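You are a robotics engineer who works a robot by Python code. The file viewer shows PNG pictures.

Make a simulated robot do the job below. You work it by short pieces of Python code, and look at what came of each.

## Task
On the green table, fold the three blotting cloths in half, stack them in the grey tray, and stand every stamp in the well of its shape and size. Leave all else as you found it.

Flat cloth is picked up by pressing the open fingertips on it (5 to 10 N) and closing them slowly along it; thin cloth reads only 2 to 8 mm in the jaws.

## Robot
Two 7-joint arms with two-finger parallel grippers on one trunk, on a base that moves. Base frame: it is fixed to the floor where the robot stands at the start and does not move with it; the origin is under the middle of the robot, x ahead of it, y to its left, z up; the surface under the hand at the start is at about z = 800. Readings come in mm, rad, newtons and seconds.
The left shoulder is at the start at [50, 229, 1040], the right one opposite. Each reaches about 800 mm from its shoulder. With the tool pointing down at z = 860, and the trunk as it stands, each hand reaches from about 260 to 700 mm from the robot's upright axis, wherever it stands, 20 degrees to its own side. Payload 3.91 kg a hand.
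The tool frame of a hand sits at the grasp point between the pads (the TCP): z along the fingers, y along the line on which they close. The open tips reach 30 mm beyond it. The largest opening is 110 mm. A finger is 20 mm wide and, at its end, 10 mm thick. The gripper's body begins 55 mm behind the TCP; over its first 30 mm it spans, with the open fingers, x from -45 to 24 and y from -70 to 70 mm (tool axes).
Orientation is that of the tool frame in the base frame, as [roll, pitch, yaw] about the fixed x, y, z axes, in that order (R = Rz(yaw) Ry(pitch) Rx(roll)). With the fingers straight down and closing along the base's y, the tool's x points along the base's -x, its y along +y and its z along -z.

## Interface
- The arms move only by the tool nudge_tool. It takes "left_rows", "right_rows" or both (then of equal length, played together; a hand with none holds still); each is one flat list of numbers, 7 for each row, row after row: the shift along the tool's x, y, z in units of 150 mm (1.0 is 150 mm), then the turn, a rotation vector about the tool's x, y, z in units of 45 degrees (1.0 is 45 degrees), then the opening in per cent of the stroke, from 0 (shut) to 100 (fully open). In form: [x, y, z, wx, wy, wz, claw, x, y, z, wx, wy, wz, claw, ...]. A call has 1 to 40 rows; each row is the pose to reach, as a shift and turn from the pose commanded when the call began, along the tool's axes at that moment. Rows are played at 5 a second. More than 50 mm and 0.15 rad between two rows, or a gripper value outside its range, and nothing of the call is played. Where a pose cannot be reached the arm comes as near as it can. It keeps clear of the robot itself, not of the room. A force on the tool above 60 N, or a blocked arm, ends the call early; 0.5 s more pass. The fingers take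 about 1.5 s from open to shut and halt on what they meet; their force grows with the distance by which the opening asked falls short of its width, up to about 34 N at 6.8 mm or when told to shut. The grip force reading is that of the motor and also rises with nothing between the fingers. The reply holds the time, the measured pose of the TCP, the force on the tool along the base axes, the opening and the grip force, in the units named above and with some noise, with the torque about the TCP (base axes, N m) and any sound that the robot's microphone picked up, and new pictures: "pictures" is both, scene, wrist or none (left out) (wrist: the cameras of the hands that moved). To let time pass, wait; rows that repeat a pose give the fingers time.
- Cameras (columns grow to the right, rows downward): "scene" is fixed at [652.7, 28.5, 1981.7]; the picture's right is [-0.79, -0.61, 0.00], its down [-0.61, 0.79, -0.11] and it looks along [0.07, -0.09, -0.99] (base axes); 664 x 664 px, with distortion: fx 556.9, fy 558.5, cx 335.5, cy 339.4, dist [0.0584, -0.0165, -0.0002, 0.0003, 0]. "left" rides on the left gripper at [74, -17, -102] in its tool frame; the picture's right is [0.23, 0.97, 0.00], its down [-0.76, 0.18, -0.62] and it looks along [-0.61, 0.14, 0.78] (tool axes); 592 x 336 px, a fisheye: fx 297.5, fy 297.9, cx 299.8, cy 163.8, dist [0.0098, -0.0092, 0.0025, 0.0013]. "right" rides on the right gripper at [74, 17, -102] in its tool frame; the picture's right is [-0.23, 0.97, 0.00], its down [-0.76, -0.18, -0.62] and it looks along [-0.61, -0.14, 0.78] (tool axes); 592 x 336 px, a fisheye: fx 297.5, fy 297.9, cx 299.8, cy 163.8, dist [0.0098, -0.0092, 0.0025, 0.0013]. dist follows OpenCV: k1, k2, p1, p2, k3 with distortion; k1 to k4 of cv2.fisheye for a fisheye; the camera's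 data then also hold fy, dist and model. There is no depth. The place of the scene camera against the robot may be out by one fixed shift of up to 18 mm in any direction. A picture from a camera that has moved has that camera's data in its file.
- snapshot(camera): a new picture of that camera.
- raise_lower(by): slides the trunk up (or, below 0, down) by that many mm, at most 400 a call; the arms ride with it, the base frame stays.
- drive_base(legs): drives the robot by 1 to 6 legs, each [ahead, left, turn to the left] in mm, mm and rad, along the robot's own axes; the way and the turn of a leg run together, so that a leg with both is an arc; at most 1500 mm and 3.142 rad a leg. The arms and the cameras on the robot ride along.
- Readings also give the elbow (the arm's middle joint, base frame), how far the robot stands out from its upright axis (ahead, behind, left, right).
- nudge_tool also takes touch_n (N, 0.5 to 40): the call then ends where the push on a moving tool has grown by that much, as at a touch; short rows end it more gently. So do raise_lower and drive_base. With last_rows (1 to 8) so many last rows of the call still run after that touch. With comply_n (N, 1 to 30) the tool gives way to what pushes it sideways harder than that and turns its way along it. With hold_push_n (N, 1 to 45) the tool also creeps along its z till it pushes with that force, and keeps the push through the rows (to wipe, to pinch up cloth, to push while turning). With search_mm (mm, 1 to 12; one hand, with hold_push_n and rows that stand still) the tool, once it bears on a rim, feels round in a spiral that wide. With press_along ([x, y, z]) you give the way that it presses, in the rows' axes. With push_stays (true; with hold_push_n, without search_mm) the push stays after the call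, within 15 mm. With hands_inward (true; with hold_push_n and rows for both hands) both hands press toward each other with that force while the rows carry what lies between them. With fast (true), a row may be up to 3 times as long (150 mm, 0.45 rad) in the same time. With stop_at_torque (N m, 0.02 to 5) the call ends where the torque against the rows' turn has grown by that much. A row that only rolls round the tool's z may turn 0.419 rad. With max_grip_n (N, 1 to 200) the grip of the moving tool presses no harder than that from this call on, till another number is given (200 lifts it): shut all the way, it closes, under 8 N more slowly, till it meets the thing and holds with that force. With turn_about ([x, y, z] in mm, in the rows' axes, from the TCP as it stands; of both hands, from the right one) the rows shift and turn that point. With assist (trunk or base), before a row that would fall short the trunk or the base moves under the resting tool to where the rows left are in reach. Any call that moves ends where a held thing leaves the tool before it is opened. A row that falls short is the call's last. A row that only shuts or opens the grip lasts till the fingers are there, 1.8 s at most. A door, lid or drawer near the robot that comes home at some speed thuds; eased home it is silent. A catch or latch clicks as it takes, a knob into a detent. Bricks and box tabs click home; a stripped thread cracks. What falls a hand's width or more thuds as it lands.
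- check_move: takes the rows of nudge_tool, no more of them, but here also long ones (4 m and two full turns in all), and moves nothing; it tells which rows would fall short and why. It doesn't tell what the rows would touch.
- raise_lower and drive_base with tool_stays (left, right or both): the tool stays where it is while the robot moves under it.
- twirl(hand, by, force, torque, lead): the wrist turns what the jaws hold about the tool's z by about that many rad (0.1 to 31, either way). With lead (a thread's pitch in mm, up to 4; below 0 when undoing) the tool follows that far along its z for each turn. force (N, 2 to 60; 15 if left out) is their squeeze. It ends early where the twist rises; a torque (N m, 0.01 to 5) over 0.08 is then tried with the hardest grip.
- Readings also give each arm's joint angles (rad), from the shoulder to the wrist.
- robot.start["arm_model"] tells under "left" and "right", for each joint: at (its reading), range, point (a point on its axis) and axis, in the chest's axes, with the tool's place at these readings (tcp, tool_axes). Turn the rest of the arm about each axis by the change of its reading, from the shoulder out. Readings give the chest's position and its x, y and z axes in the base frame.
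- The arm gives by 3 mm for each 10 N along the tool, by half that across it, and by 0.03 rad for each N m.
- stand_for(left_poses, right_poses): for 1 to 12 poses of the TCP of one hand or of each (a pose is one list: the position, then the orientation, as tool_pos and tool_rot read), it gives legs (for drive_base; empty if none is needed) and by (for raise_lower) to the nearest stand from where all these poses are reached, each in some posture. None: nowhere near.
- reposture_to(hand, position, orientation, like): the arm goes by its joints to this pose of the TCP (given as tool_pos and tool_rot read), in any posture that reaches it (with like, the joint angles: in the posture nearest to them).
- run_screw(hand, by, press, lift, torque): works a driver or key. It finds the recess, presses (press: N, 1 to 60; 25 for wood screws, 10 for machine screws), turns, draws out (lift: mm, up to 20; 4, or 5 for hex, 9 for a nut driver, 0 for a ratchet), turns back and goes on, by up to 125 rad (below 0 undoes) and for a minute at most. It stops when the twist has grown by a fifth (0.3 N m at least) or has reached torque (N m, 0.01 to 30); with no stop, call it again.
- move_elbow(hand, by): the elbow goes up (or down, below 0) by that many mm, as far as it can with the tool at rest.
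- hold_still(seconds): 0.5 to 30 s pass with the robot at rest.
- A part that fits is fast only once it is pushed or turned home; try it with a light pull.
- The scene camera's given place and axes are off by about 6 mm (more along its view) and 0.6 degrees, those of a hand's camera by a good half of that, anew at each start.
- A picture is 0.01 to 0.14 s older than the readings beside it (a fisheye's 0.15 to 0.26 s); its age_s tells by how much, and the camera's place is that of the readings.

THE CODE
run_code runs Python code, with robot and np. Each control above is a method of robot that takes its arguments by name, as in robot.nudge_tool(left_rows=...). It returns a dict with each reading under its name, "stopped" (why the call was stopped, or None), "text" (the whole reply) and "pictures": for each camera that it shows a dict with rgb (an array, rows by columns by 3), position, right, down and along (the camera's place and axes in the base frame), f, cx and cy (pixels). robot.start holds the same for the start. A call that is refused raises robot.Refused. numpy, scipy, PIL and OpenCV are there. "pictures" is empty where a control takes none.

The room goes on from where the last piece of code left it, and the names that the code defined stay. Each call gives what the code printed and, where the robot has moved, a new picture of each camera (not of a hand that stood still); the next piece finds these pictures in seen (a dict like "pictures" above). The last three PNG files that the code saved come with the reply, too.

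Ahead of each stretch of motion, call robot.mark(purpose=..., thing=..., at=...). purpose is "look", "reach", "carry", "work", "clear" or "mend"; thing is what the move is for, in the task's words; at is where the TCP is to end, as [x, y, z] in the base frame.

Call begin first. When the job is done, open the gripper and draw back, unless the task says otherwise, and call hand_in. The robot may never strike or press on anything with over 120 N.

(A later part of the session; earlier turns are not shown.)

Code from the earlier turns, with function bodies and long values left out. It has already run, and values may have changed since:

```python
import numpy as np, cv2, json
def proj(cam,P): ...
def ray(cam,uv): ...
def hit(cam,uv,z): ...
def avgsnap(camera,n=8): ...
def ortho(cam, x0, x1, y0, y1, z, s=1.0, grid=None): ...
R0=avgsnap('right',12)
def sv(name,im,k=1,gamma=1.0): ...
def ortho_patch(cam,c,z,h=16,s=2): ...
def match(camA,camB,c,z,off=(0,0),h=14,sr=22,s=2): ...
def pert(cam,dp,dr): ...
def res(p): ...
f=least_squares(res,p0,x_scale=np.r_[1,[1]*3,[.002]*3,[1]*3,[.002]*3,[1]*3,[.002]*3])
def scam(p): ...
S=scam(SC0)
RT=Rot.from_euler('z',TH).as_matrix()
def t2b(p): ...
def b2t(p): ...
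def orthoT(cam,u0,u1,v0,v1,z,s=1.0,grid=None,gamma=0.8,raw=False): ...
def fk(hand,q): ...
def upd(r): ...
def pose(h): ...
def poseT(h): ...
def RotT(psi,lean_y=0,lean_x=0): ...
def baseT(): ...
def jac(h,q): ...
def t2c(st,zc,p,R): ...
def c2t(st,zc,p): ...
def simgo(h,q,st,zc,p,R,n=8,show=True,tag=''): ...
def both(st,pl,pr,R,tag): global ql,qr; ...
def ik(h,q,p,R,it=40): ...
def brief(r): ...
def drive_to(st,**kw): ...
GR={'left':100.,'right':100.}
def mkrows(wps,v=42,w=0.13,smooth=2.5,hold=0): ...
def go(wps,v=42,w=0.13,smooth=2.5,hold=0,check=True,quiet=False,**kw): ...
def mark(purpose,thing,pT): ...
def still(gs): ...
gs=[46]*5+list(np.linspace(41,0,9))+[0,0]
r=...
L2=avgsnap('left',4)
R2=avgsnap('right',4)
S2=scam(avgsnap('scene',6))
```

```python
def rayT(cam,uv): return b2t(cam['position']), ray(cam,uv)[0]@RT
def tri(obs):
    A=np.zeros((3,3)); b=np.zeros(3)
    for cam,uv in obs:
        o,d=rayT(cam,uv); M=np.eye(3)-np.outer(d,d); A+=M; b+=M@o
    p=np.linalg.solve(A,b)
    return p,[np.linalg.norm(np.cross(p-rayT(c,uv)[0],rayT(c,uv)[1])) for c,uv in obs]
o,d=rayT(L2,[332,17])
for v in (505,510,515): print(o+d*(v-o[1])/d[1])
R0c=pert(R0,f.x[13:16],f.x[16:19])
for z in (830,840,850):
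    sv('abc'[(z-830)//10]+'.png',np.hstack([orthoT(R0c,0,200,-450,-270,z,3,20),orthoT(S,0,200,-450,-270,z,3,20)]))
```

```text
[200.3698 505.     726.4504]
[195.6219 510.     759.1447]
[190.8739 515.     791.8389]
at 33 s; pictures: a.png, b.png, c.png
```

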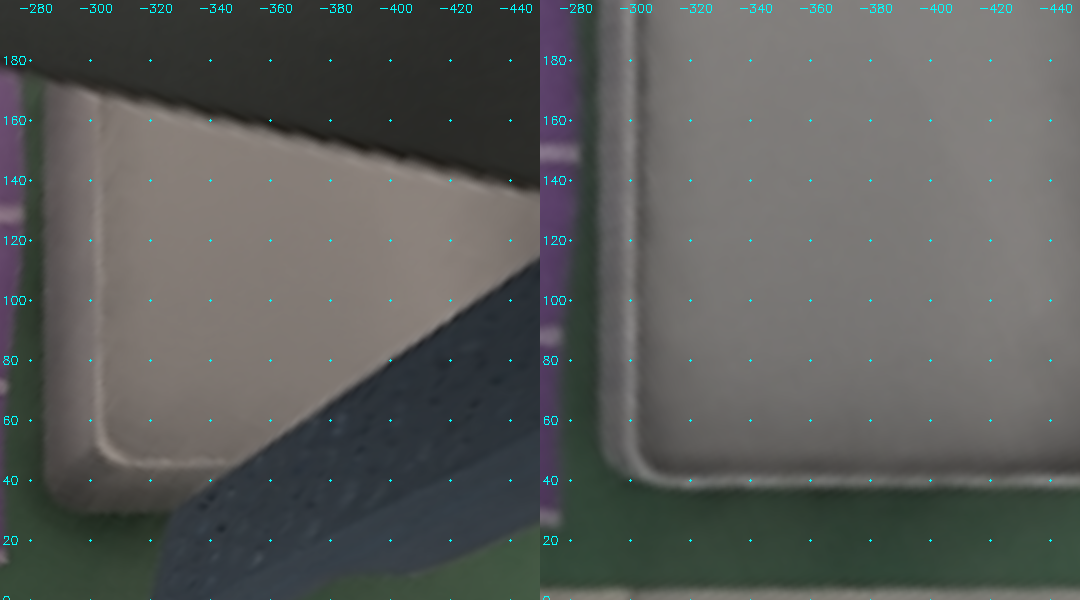

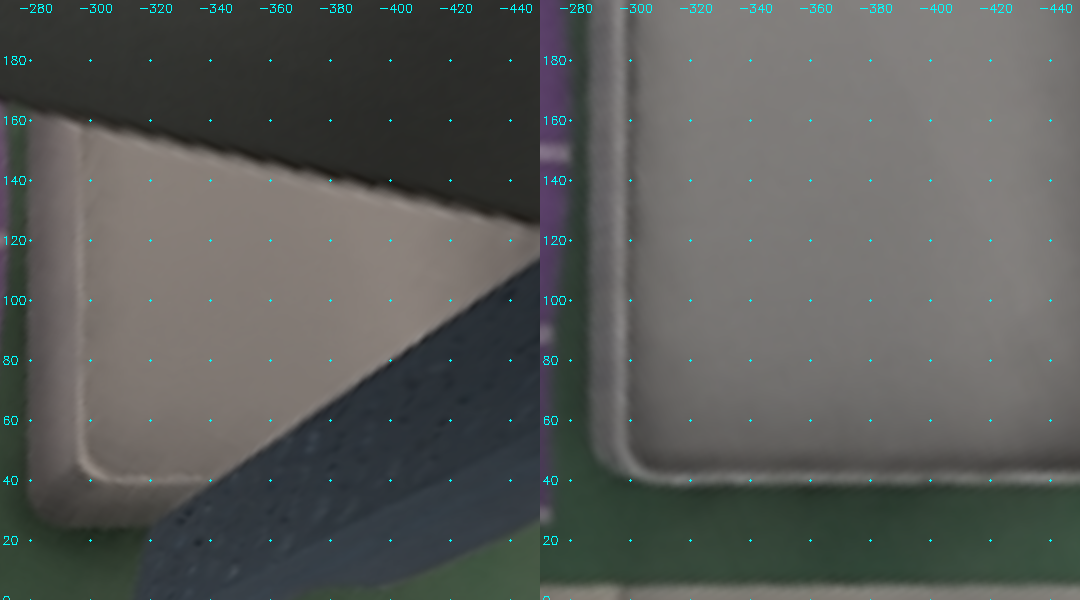

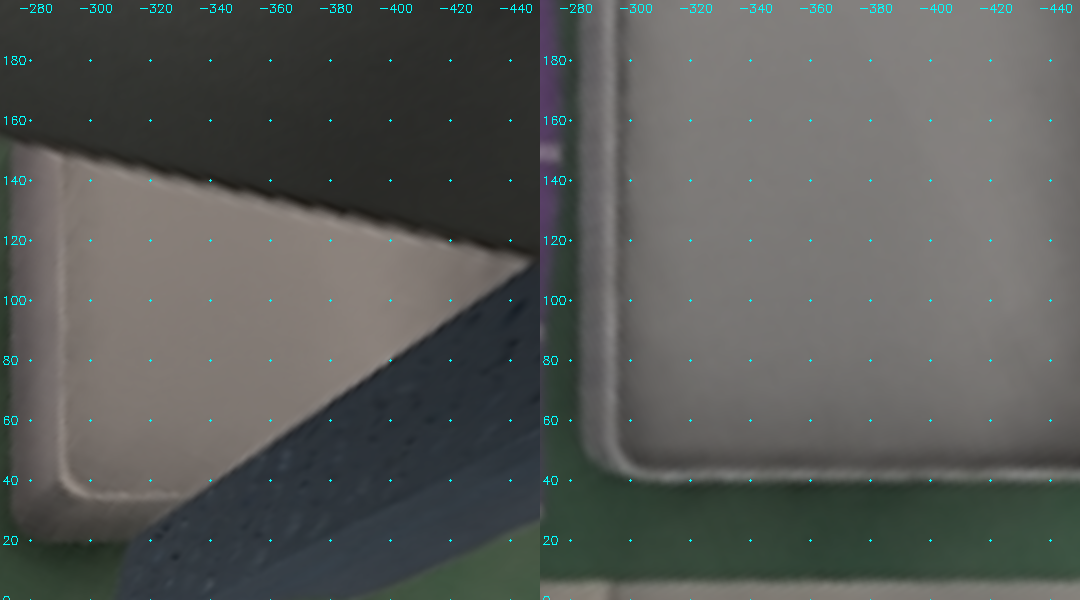

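```python
mark('carry','white blotting cloth',[188,-335,860])
r=upd(robot.raise_lower(by=30)); brief(r)
r=drive_to([-240,-25,-52.])
```

```text
t=34.5 stopped=None
 l T[ 164.2  488.  1020.6] z[ 0.001 -0.    -1.   ] psi 89.8 w 3.6 gf 5.1 F[ 0.1 -0.2 -0.3] elb[ -36.  697. 1130.] q[ 1.83  0.79 -1.46  1.71  1.8  -1.83 -0.7 ]
 r T[ 165.3  286.4 1024.4] z[-0.    -0.002 -1.   ] psi 90.1 w 2.5 gf 8.4 F[-0.1  0.5 -0.1] elb[  66.    3. 1229.] q[ 2.13  0.18 -1.84  1.48 -1.01  1.49 -0.28]
 base [-270.5  239.2    4.7] chest z 1070
t=37.5 stopped=None
 l T[ 204.7 -250.6 1021.3] z[ 0. -0. -1.] psi 32.8 w 3.4 gf 4.9 F[ 0.1 -0.  -0.1] elb[ 271.   30. 1131.] q[ 1.83  0.79 -1.46  1.71  1.8  -1.83 -0.7 ]
 r T[  35.9 -360.5 1024.4] z[-0.009  0.001 -1.   ] psi 33.1 w 2.5 gf 8.1 F[0.3 0.4 0.2] elb[-255. -431. 1229.] q[ 2.13  0.17 -1.84  1.47 -1.    1.5  -0.28]
 base [-240.6  -20.4  -52. ] chest z 1070
at 38 s; pictures: scene, right, left
```

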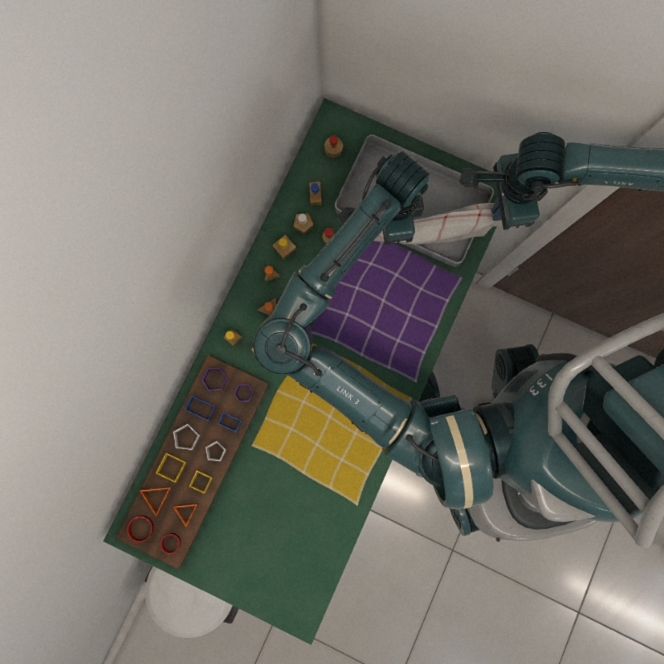

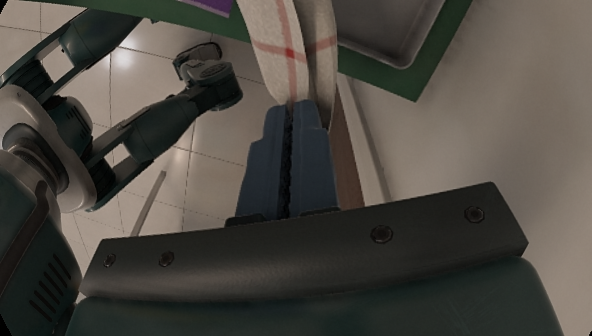

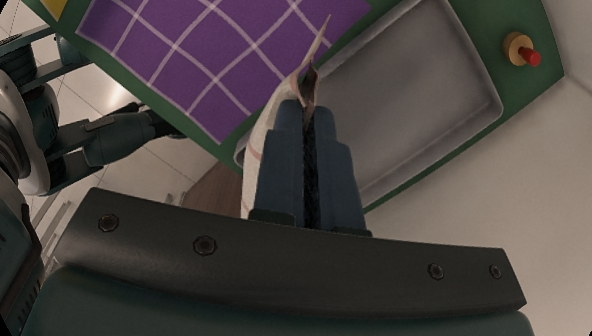

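```python
def pairwp(c,psi,lean,half,g,sp=None):
    """c: middle of the two fingertip points; returns waypoints (left,right)"""
    R=RotT(psi,0,-lean); d=np.array([np.cos(np.radians(psi)),np.sin(np.radians(psi)),0]); tz=R.as_matrix()[:,2]
    out=[]
    for sg in (1,-1):
        w=(np.array(c,float)+sg*half*d-30*tz,R,g)
        out.append(w+((sp,) if sp else ()))
    return out
def gopair(lst,**kw): return go({'left':[a for a,b in lst],'right':[b for a,b in lst]},**kw)
r=gopair([pairwp([160,-375,992],16,8,100.7,0,32),pairwp([189,-438,985],0,15,100.7,0,25)],w=0.1)
L2=avgsnap('left',4); R2=avgsnap('right',4); S2=scam(avgsnap('scene',6))
sv('a.png',L2['rgb'],2.5,0.8); sv('b.png',R2['rgb'],2.5,0.8); sv('c.png',np.hstack([orthoT(c,0,400,-540,-260,839,2,20) for c in (S2,L2,R2)]))
```

```text
rows 10
t=40.6 stopped=None
 l T[ 289.1 -431.  1013.4] z[-0.001 -0.256 -0.967] psi -0.1 w 3.4 gf 4.5 F[-0.7 -0.2 -0.3] elb[ 218. -100. 1122.] q[ 1.74  0.34 -1.42  0.82  1.59 -1.57 -1.74]
 r T[  88.1 -431.3 1013.8] z[ 0.002 -0.261 -0.965] psi -0.1 w 2.3 gf 7.7 F[ 0.9  0.2 -0.2] elb[-211. -399. 1228.] q[ 2.13 -0.01 -2.01  1.2  -1.14  1.46  0.15]
 base [-240.9  -21.   -52.1] chest z 1071
 !! left joints allow a turn about the tool's z of: [1.222, -4.712]
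 !! right joints allow a turn about the tool's z of: [3.142, -3.142]
at 42 s; pictures: scene, right, left, a.png, b.png, c.png
```

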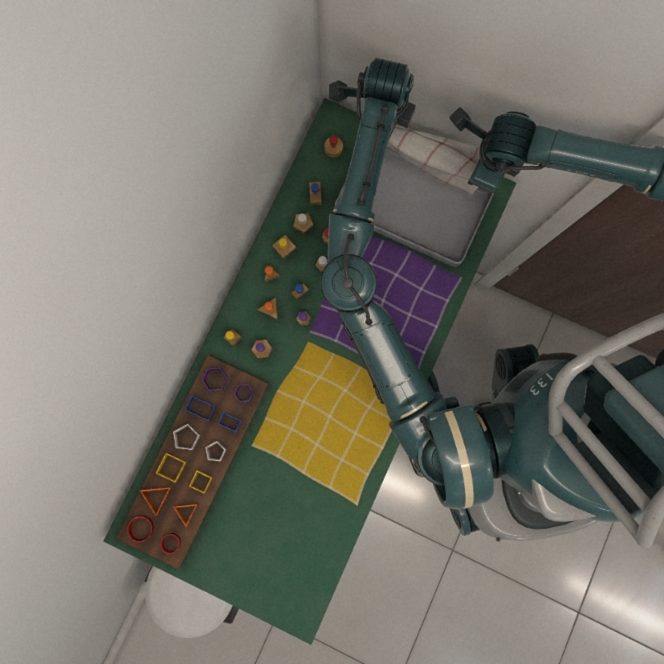

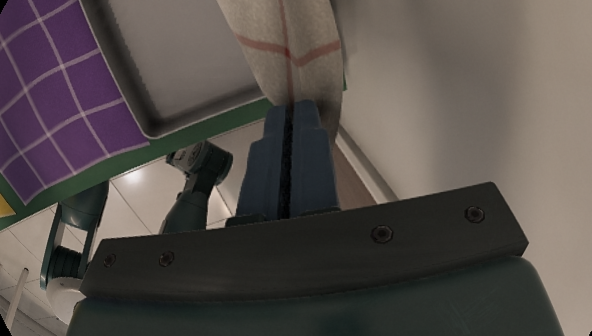

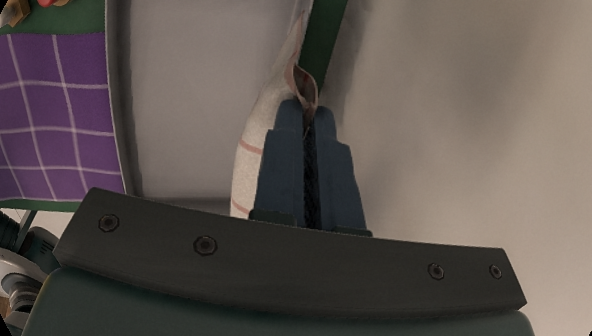

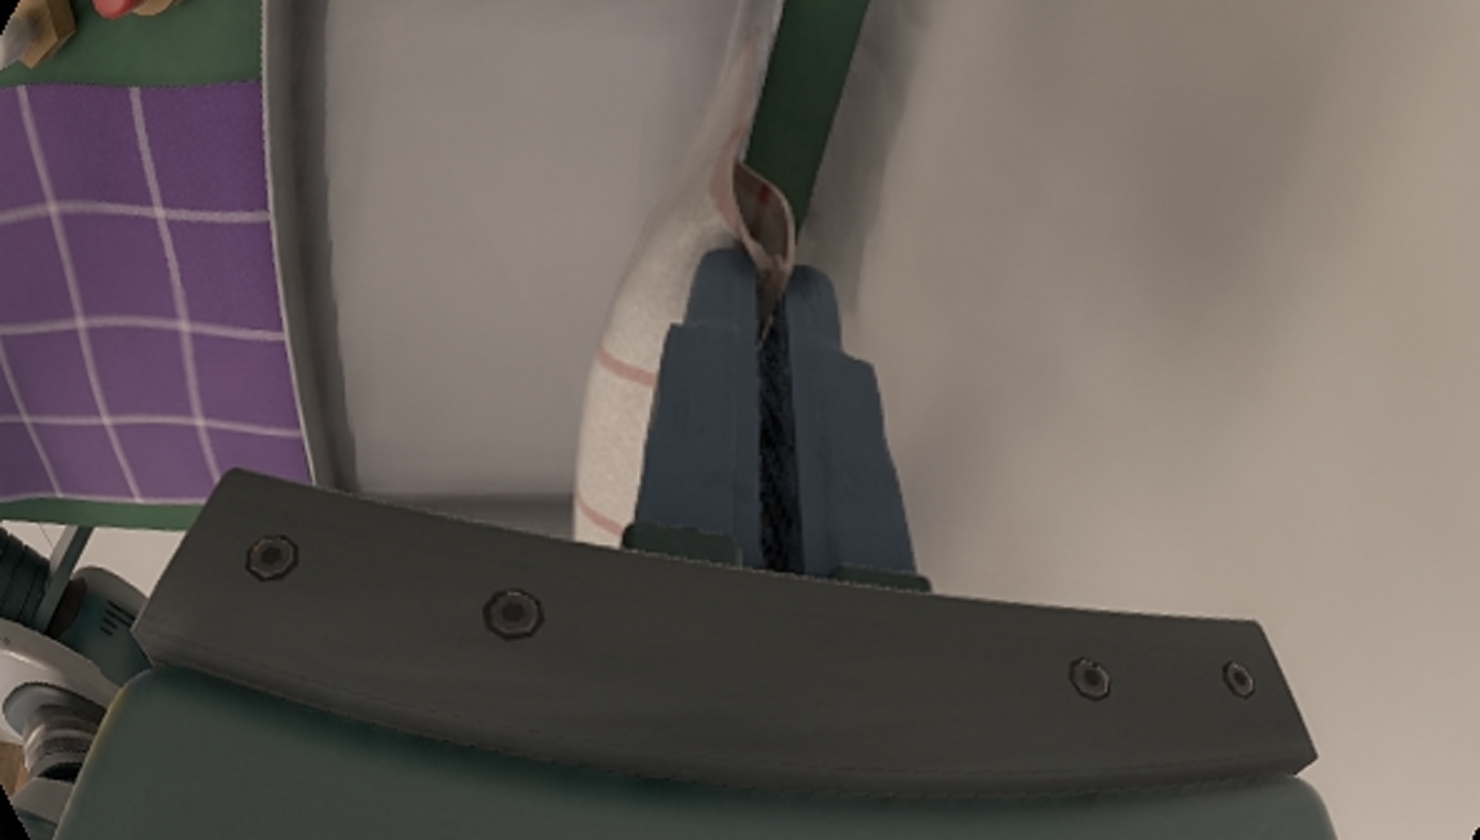

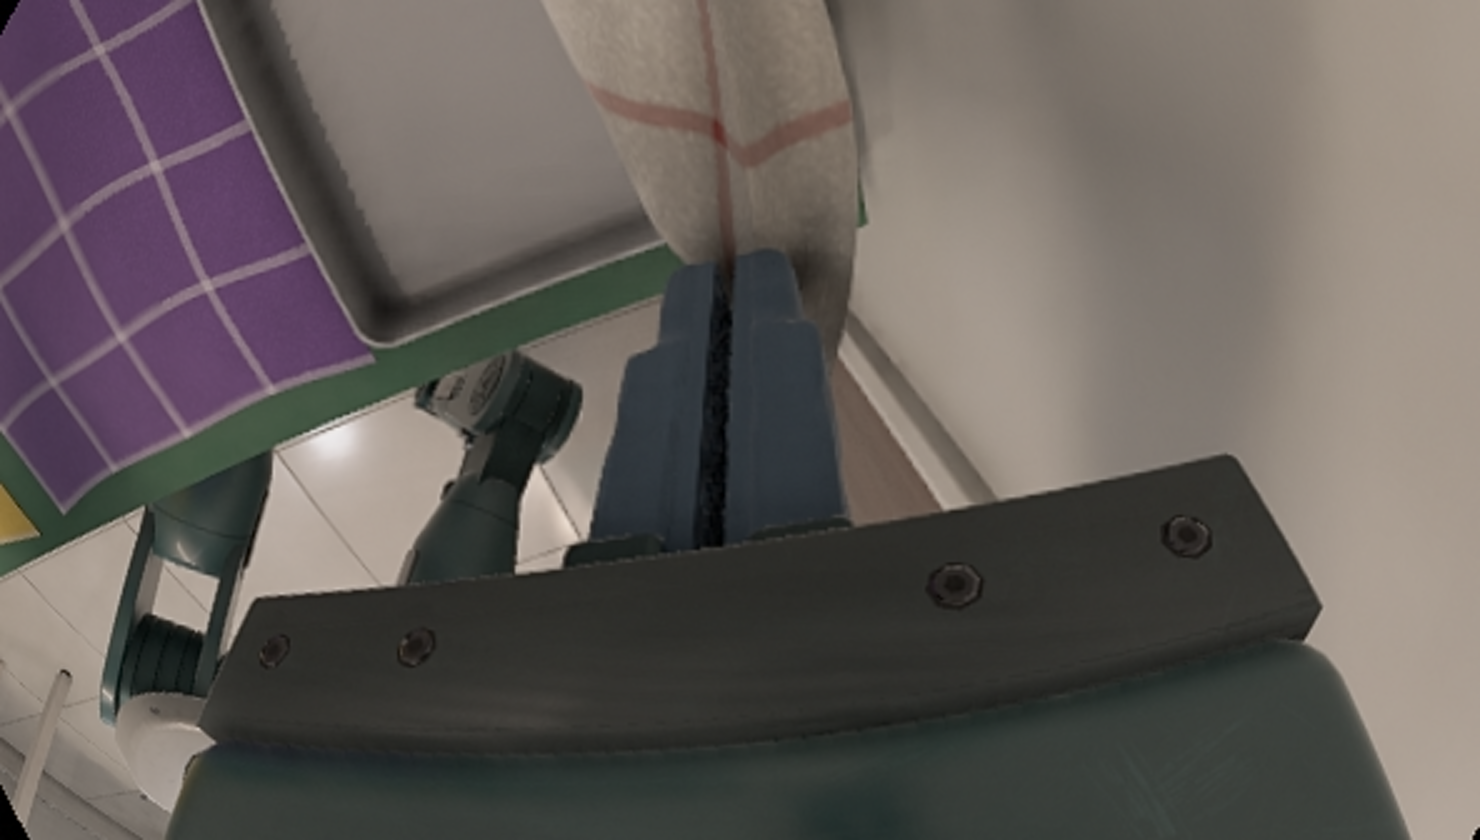

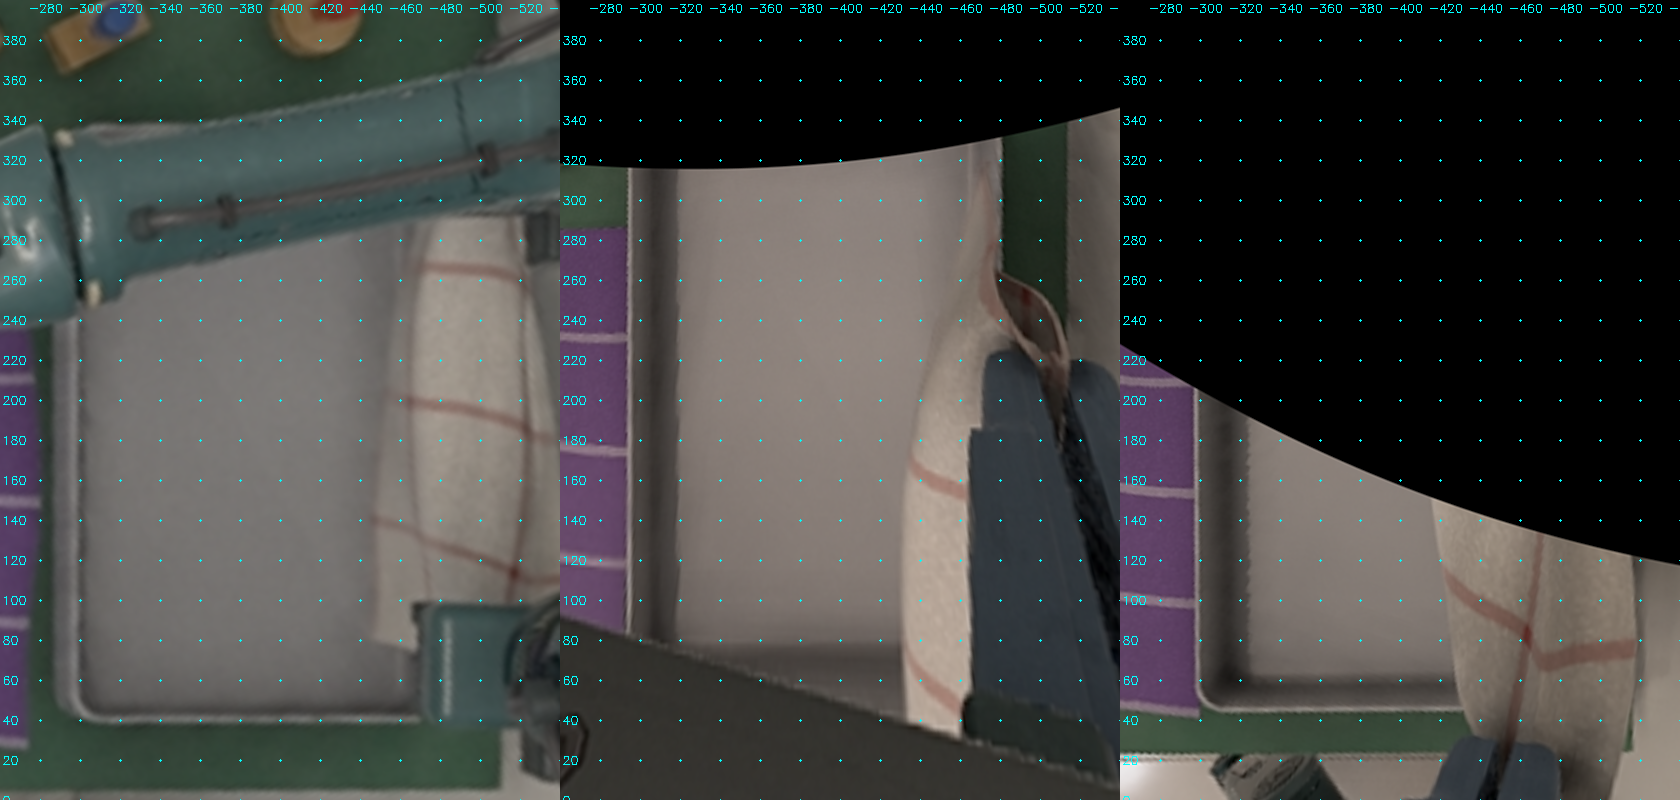

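```python
uc=187
r=gopair([pairwp([uc,-445,965],0,15,100.7,0,16),pairwp([uc,-443,939],0,15,100.7,0,14),pairwp([uc,-418,918],0,15,100.7,0,14),
          pairwp([uc,-383,884],0,15,100.7,0,16),pairwp([uc,-355,851],0,15,100.7,0,16),pairwp([uc,-340,832],0,15,100.7,0,14)],smooth=2)
L2=avgsnap('left',4); R2=avgsnap('right',4); S2=scam(avgsnap('scene',6))
sv('a.png',L2['rgb'],2.5,0.8); sv('b.png',R2['rgb'],2.5,0.8); sv('c.png',np.hstack([orthoT(c,0,400,-540,-260,812,2,20) for c in (S2,L2,R2)]))
```

```text
rows 15
t=45.2 stopped=None
 l T[ 287.9 -332.9  860.9] z[ 0.004 -0.263 -0.965] psi -0.0 w 3.4 gf 5.3 F[-1.1 -0.2 -0.1] elb[ 274.   18. 1046.] q[ 1.47  0.77 -1.49  1.45  1.48 -1.3  -1.55]
 r T[  86.1 -331.9  861.4] z[-0.002 -0.256 -0.967] psi -0.0 w 2.3 gf 7.4 F[0.5 0.1 0.3] elb[-164. -382. 1180.] q[ 1.98 -0.17 -2.12  1.44 -1.27  1.19  0.55]
 base [-240.9  -21.4  -52.1] chest z 1069
 !! left joints allow a turn about the tool's z of: [1.396, -4.538]
 !! right joints allow a turn about the tool's z of: [2.618, -3.491]
at 45 s; pictures: scene, right, left, a.png, b.png, c.png
```

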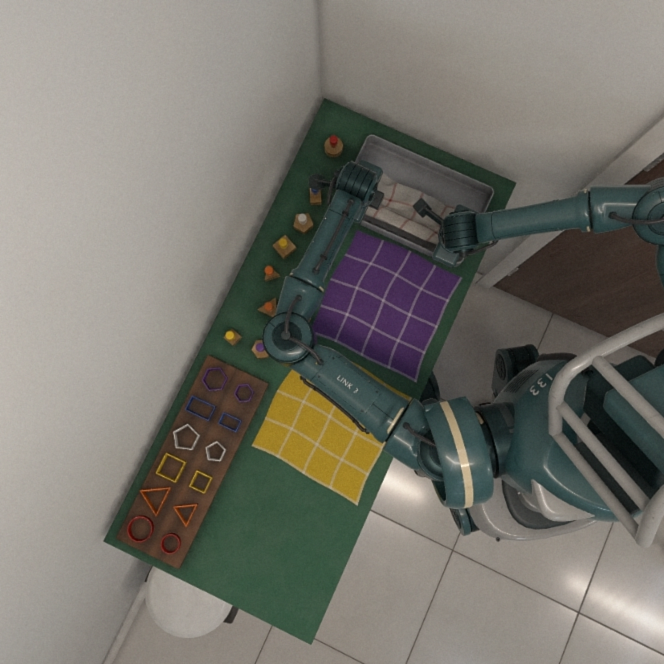

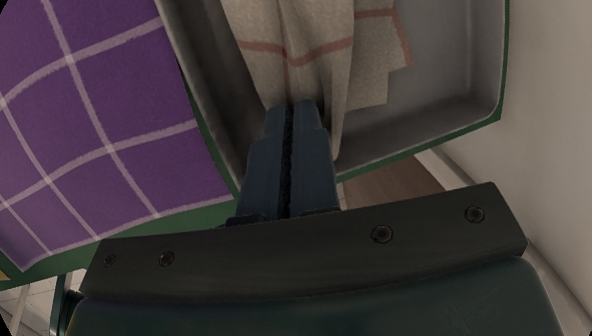

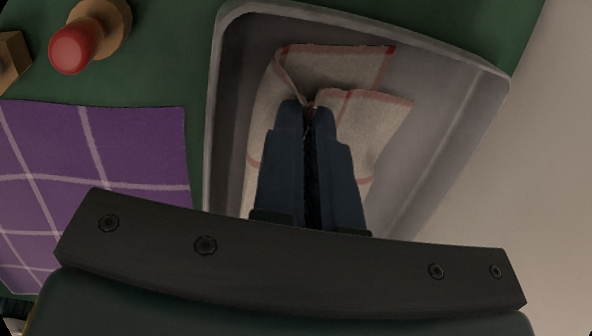

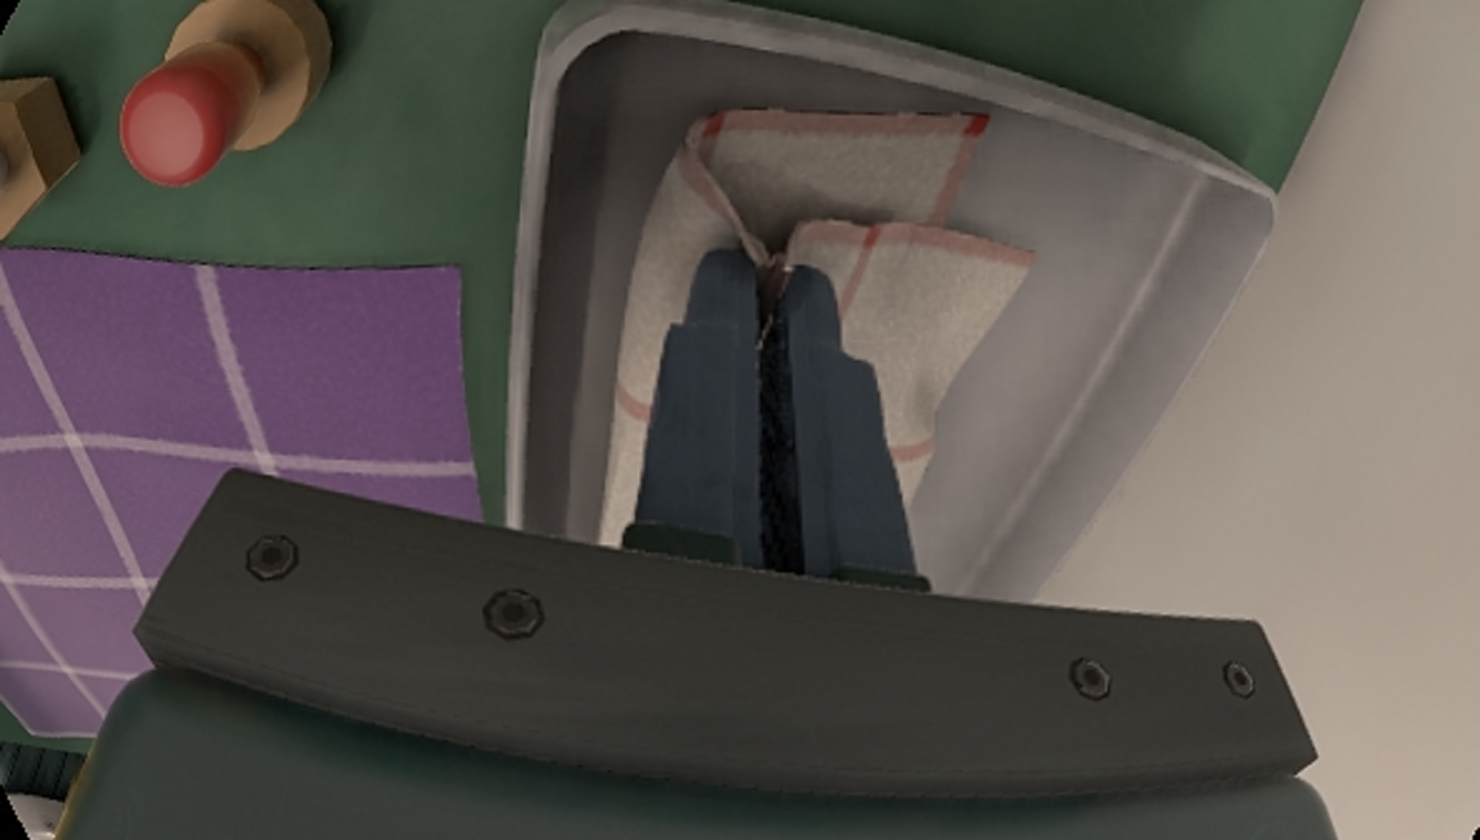

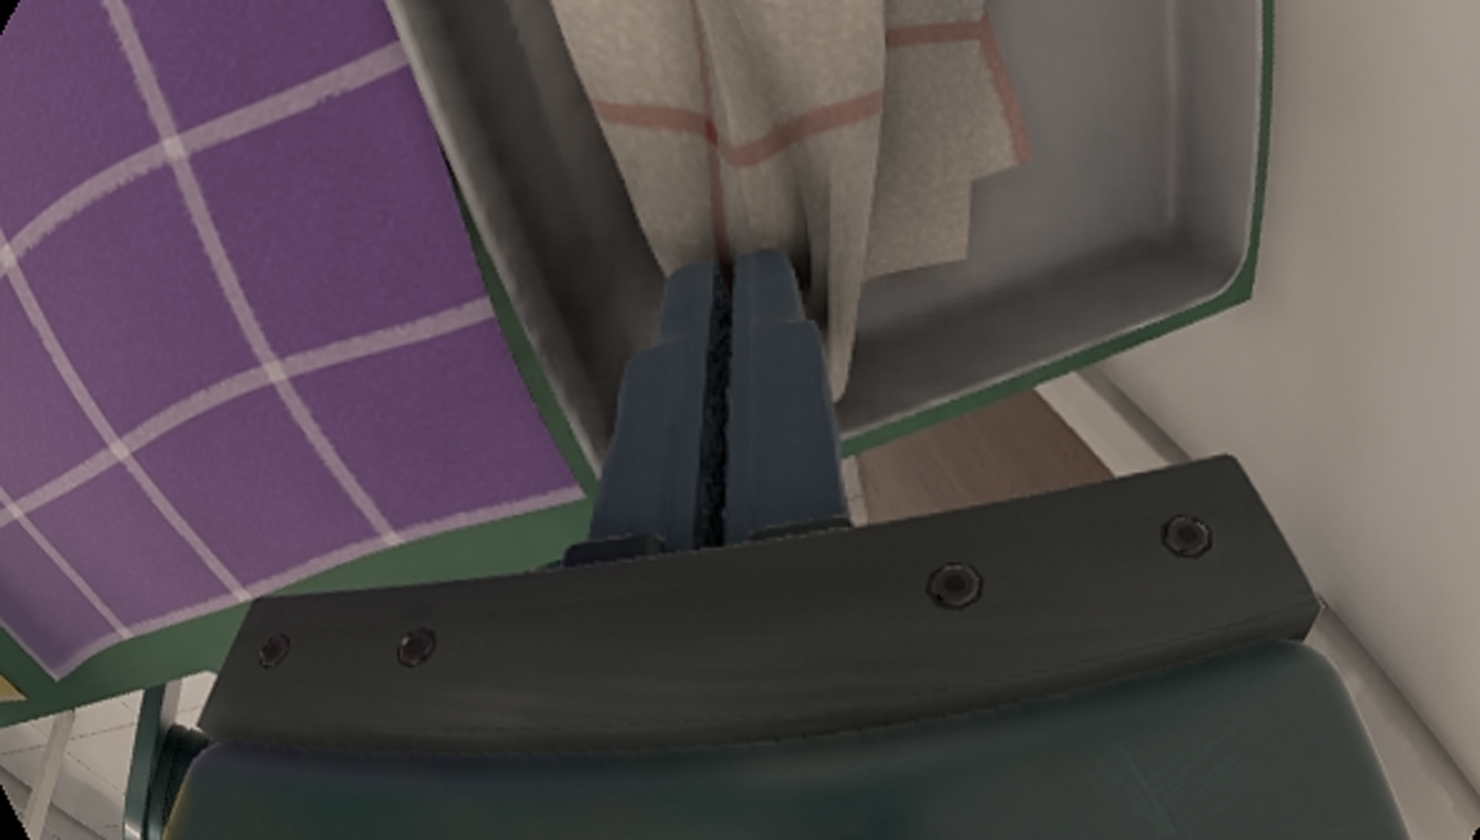

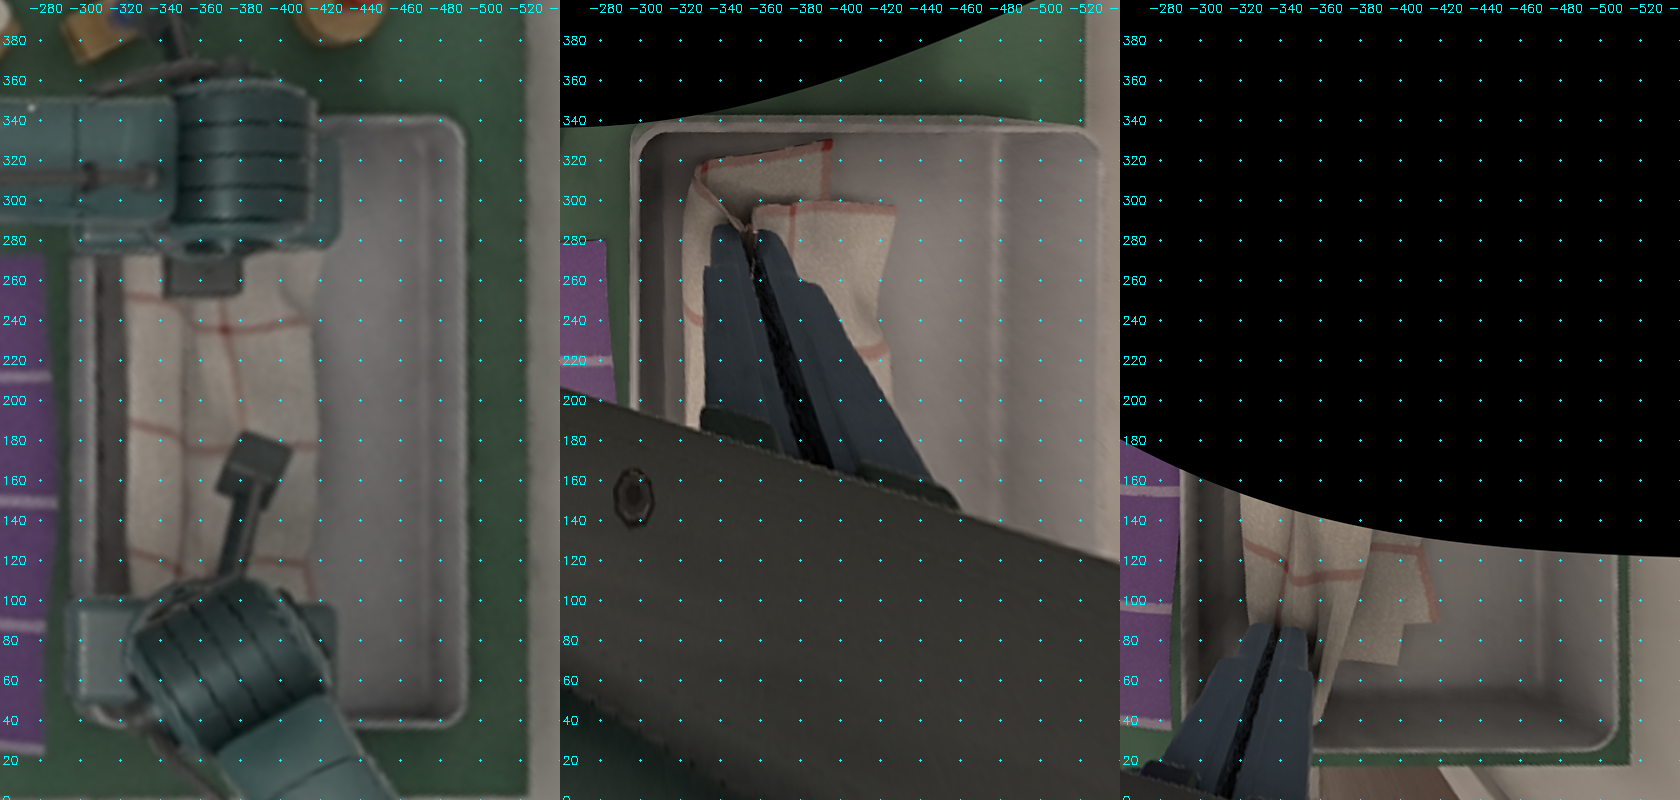

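```python
def tipwp(tip,psi,lean,g,sp=None):
    R=RotT(psi,0,-lean); w=(np.array(tip,float)-30*R.as_matrix()[:,2],R,g)
    return w+((sp,) if sp else ())
mark('mend','white blotting cloth',[187,-450,950])
Lp=[(-380,882),(-432,917),(-450,917)]; Rp=[(-380,890),(-435,933),(-456,935)]
r=go({'left':[tipwp([287.5,v,z],0,15,0,20) for v,z in Lp],'right':[tipwp([86.5,v,z],0,15,0,20) for v,z in Rp]},smooth=2.5)
L2=avgsnap('left',2); R2=avgsnap('right',2); S2=scam(avgsnap('scene',6));L2=avgsnap('left',3); R2=avgsnap('right',3)
sv('a.png',L2['rgb'],2.5,0.8); sv('b.png',R2['rgb'],2.5,0.8); sv('c.png',np.hstack([orthoT(c,0,400,-540,-260,812,2,20) for c in (S2,L2,R2)]))
```

```text
rows 11
t=47.9 stopped=None
 l T[ 288.  -442.7  945.9] z[-0.002 -0.256 -0.967] psi -0.0 w 3.4 gf 4.8 F[-0.6 -0.1 -0.3] elb[ 220. -104. 1090.] q[ 1.63  0.34 -1.46  0.83  1.57 -1.45 -1.74]
 r T[  86.6 -448.3  963.9] z[ 0.002 -0.261 -0.965] psi 0.0 w 2.3 gf 7.7 F[ 0.5  0.5 -0.1] elb[-208. -412. 1207.] q[ 2.06  0.01 -2.07  1.23 -1.2   1.36  0.16]
 base [-240.9  -21.3  -52.1] chest z 1070
 !! left joints allow a turn about the tool's z of: [1.222, -4.712]
 !! right joints allow a turn about the tool's z of: [2.967, -3.142]
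at 49 s; pictures: scene, right, left, a.png, b.png, c.png
```

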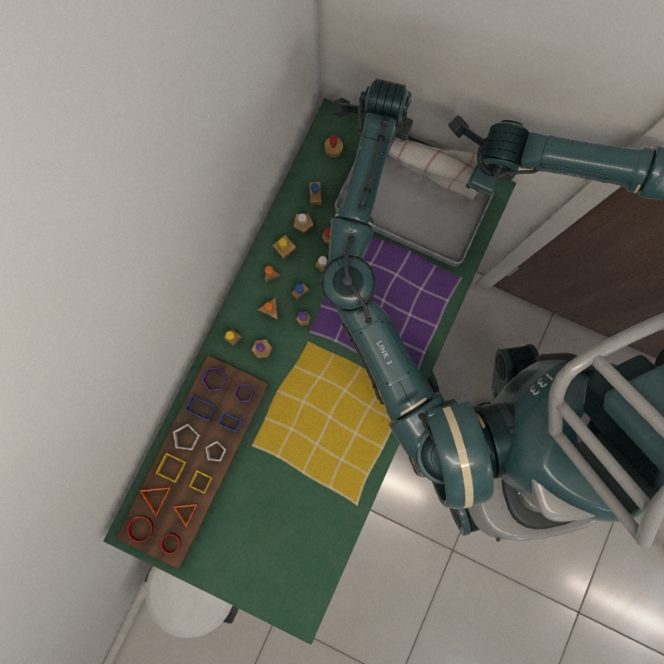

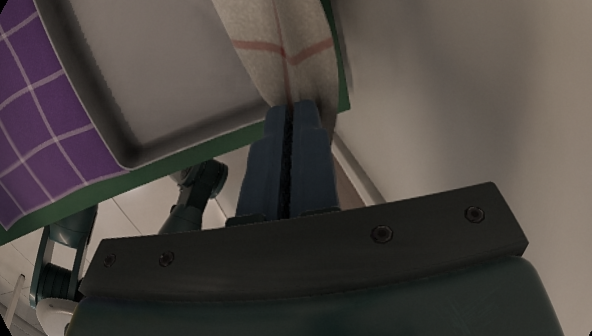

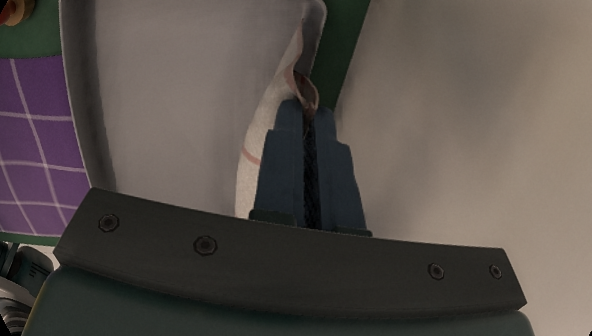

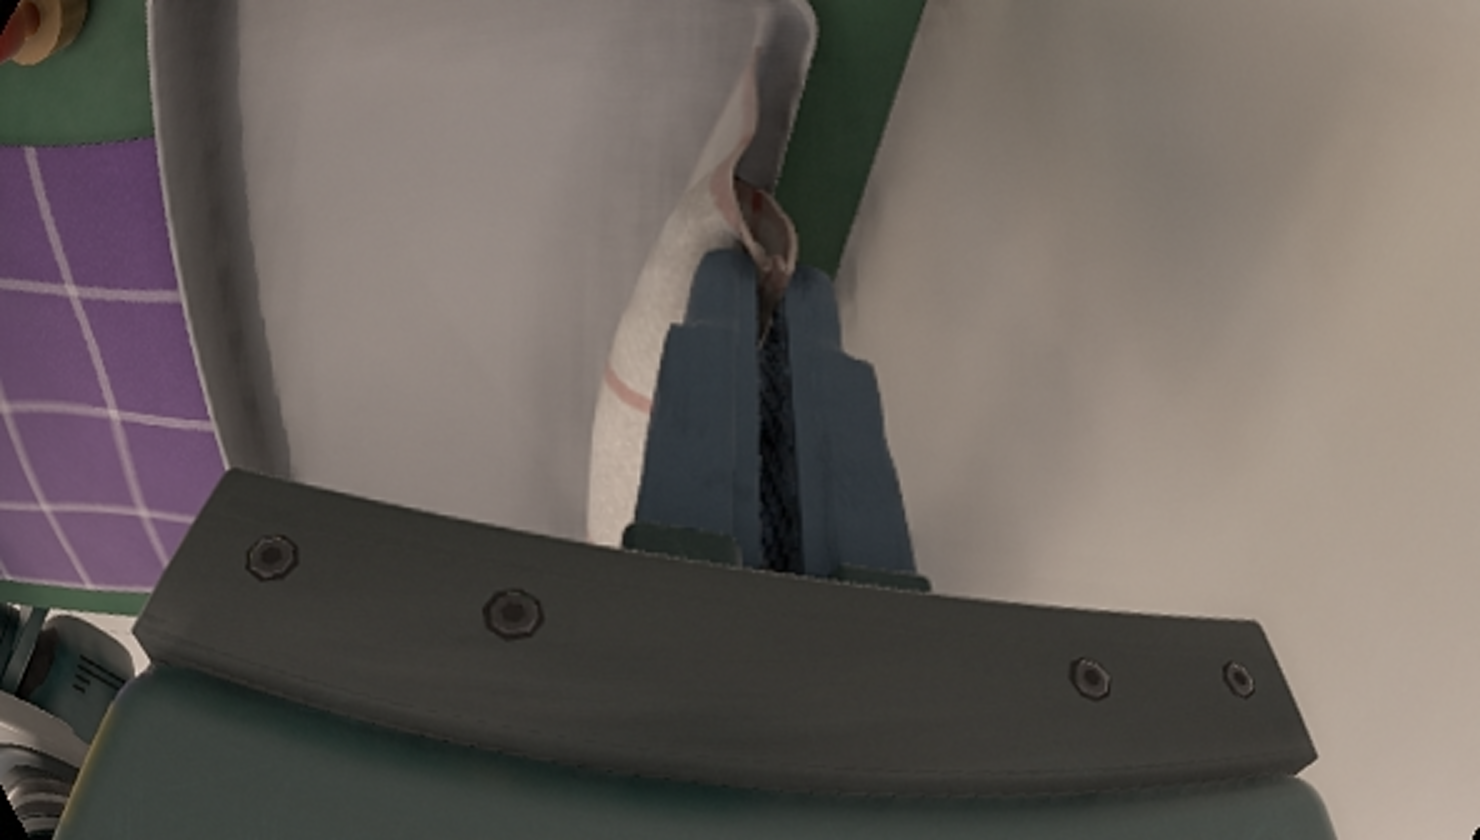

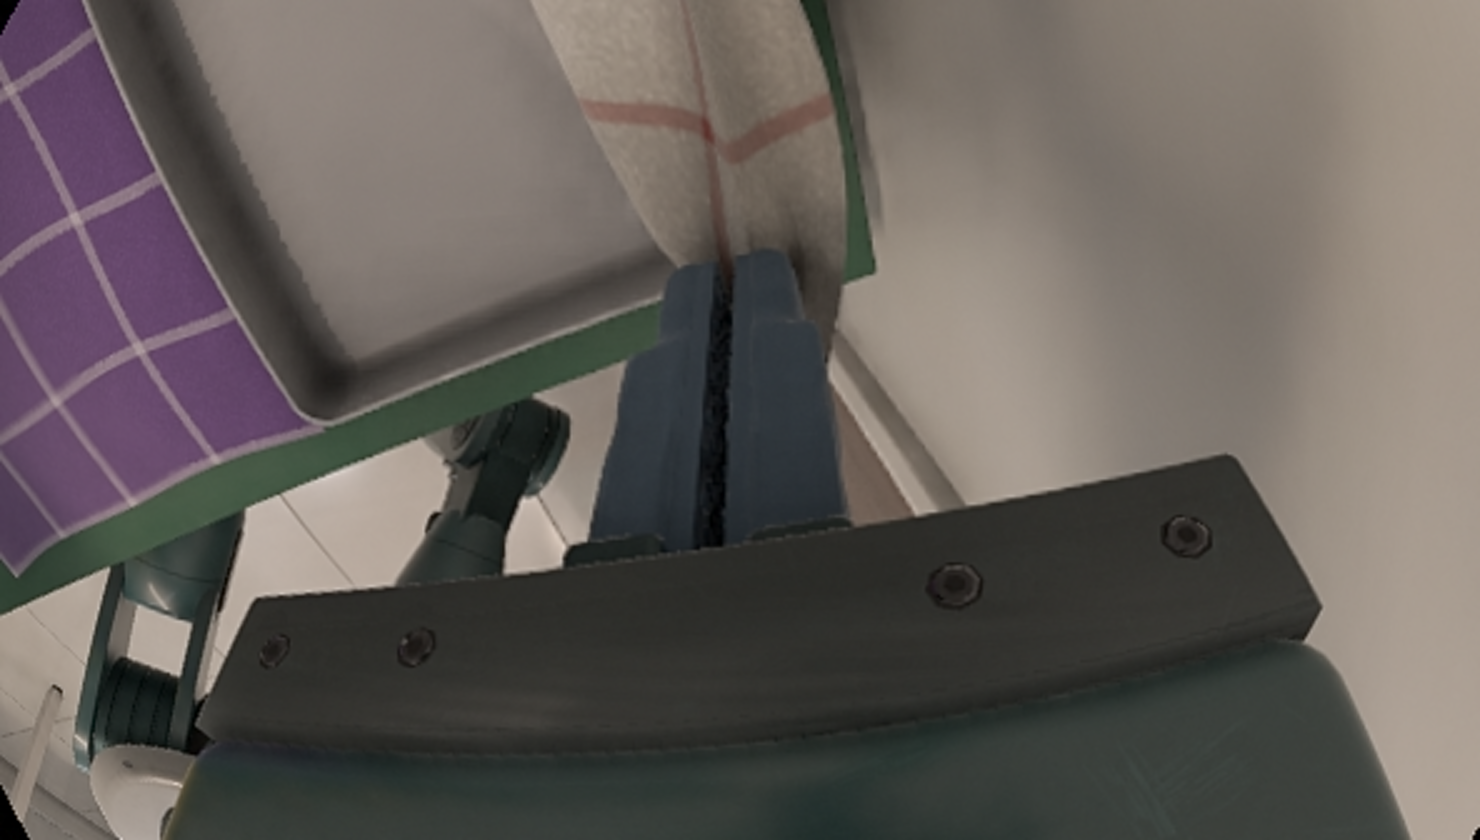

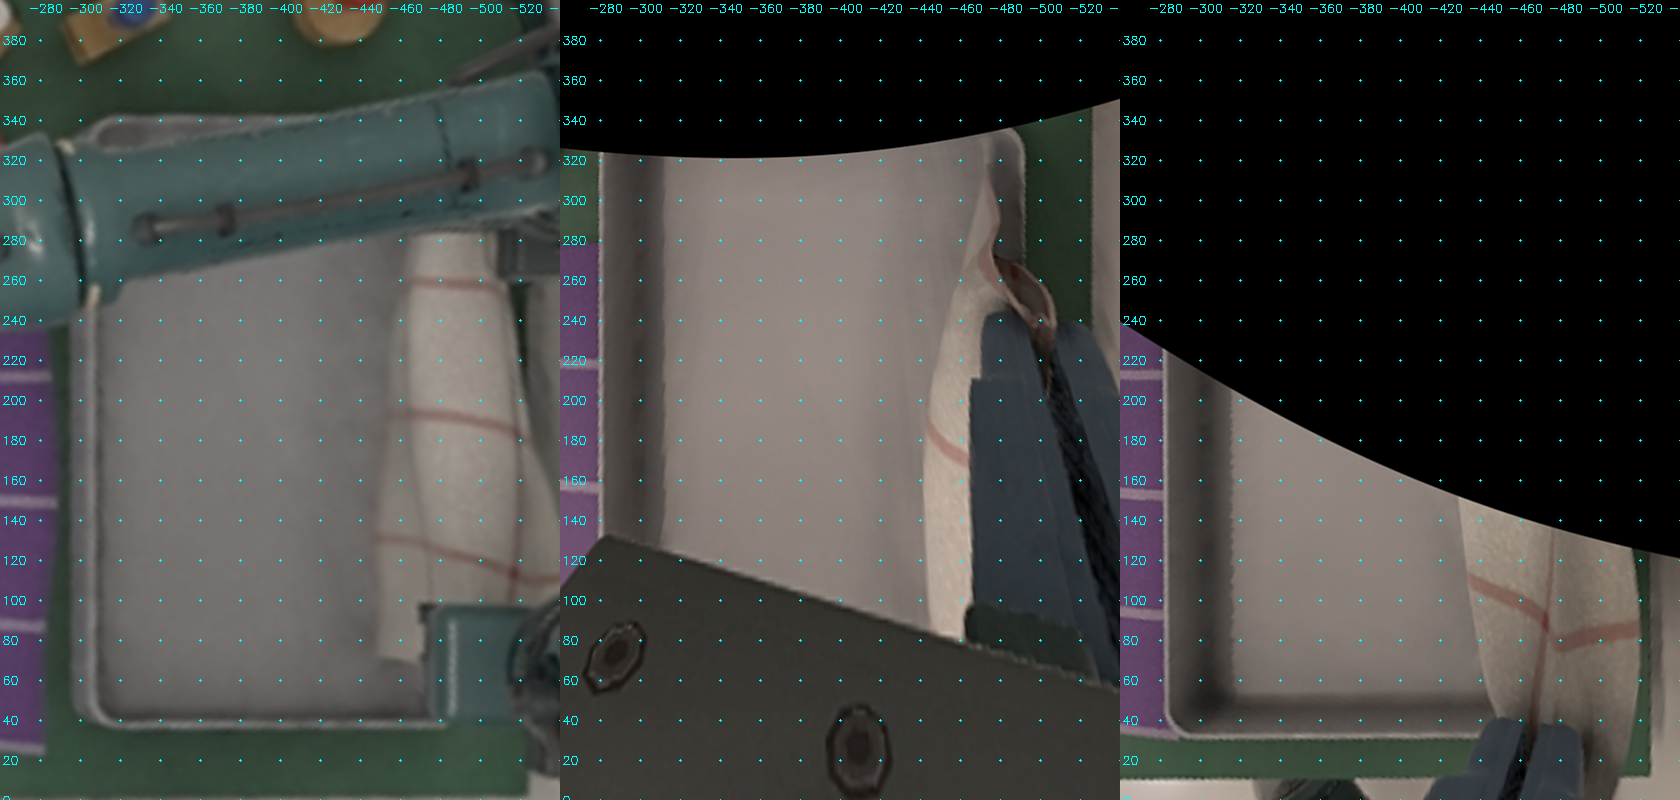

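```python
Rp=[(-458,920),(-425,905),(-385,878),(-352,847),(-336,828)]; Lp=[(-451,902),(-425,889),(-392,867),(-365,843),(-352,826)]
r=go({'left':[tipwp([288.5,v,z],0,15,0,16) for v,z in Lp],'right':[tipwp([86.5,v,z],0,15,0,16) for v,z in Rp]},smooth=2)
def look3(z=812,box=(0,400,-540,-260),k=2.5):
    global L2,R2,S2
    S2=scam(avgsnap('scene',6));L2=avgsnap('left',3); R2=avgsnap('right',3)
    sv('a.png',L2['rgb'],k,0.8); sv('b.png',R2['rgb'],k,0.8); sv('c.png',np.hstack([orthoT(c,*box,z,2,20) for c in (S2,L2,R2)]))
look3()
```

```text
rows 13
t=52.4 stopped=None
 l T[ 287.5 -343.6  854.8] z[-0.002 -0.256 -0.967] psi 0.1 w 3.4 gf 4.9 F[-1.  -0.3  0. ] elb[ 270.    5. 1047.] q[ 1.48  0.73 -1.52  1.4   1.5  -1.29 -1.56]
 r T[  85.6 -327.9  857.2] z[-0.    -0.256 -0.967] psi -0.0 w 2.3 gf 7.9 F[1.2 0.1 0.3] elb[-161. -380. 1179.] q[ 1.98 -0.18 -2.13  1.45 -1.28  1.18  0.56]
 base [-240.9  -21.3  -52.1] chest z 1070
 !! left joints allow a turn about the tool's z of: [1.396, -4.538]
 !! right joints allow a turn about the tool's z of: [2.443, -3.491]
at 52 s; pictures: scene, right, left, a.png, b.png, c.png
```

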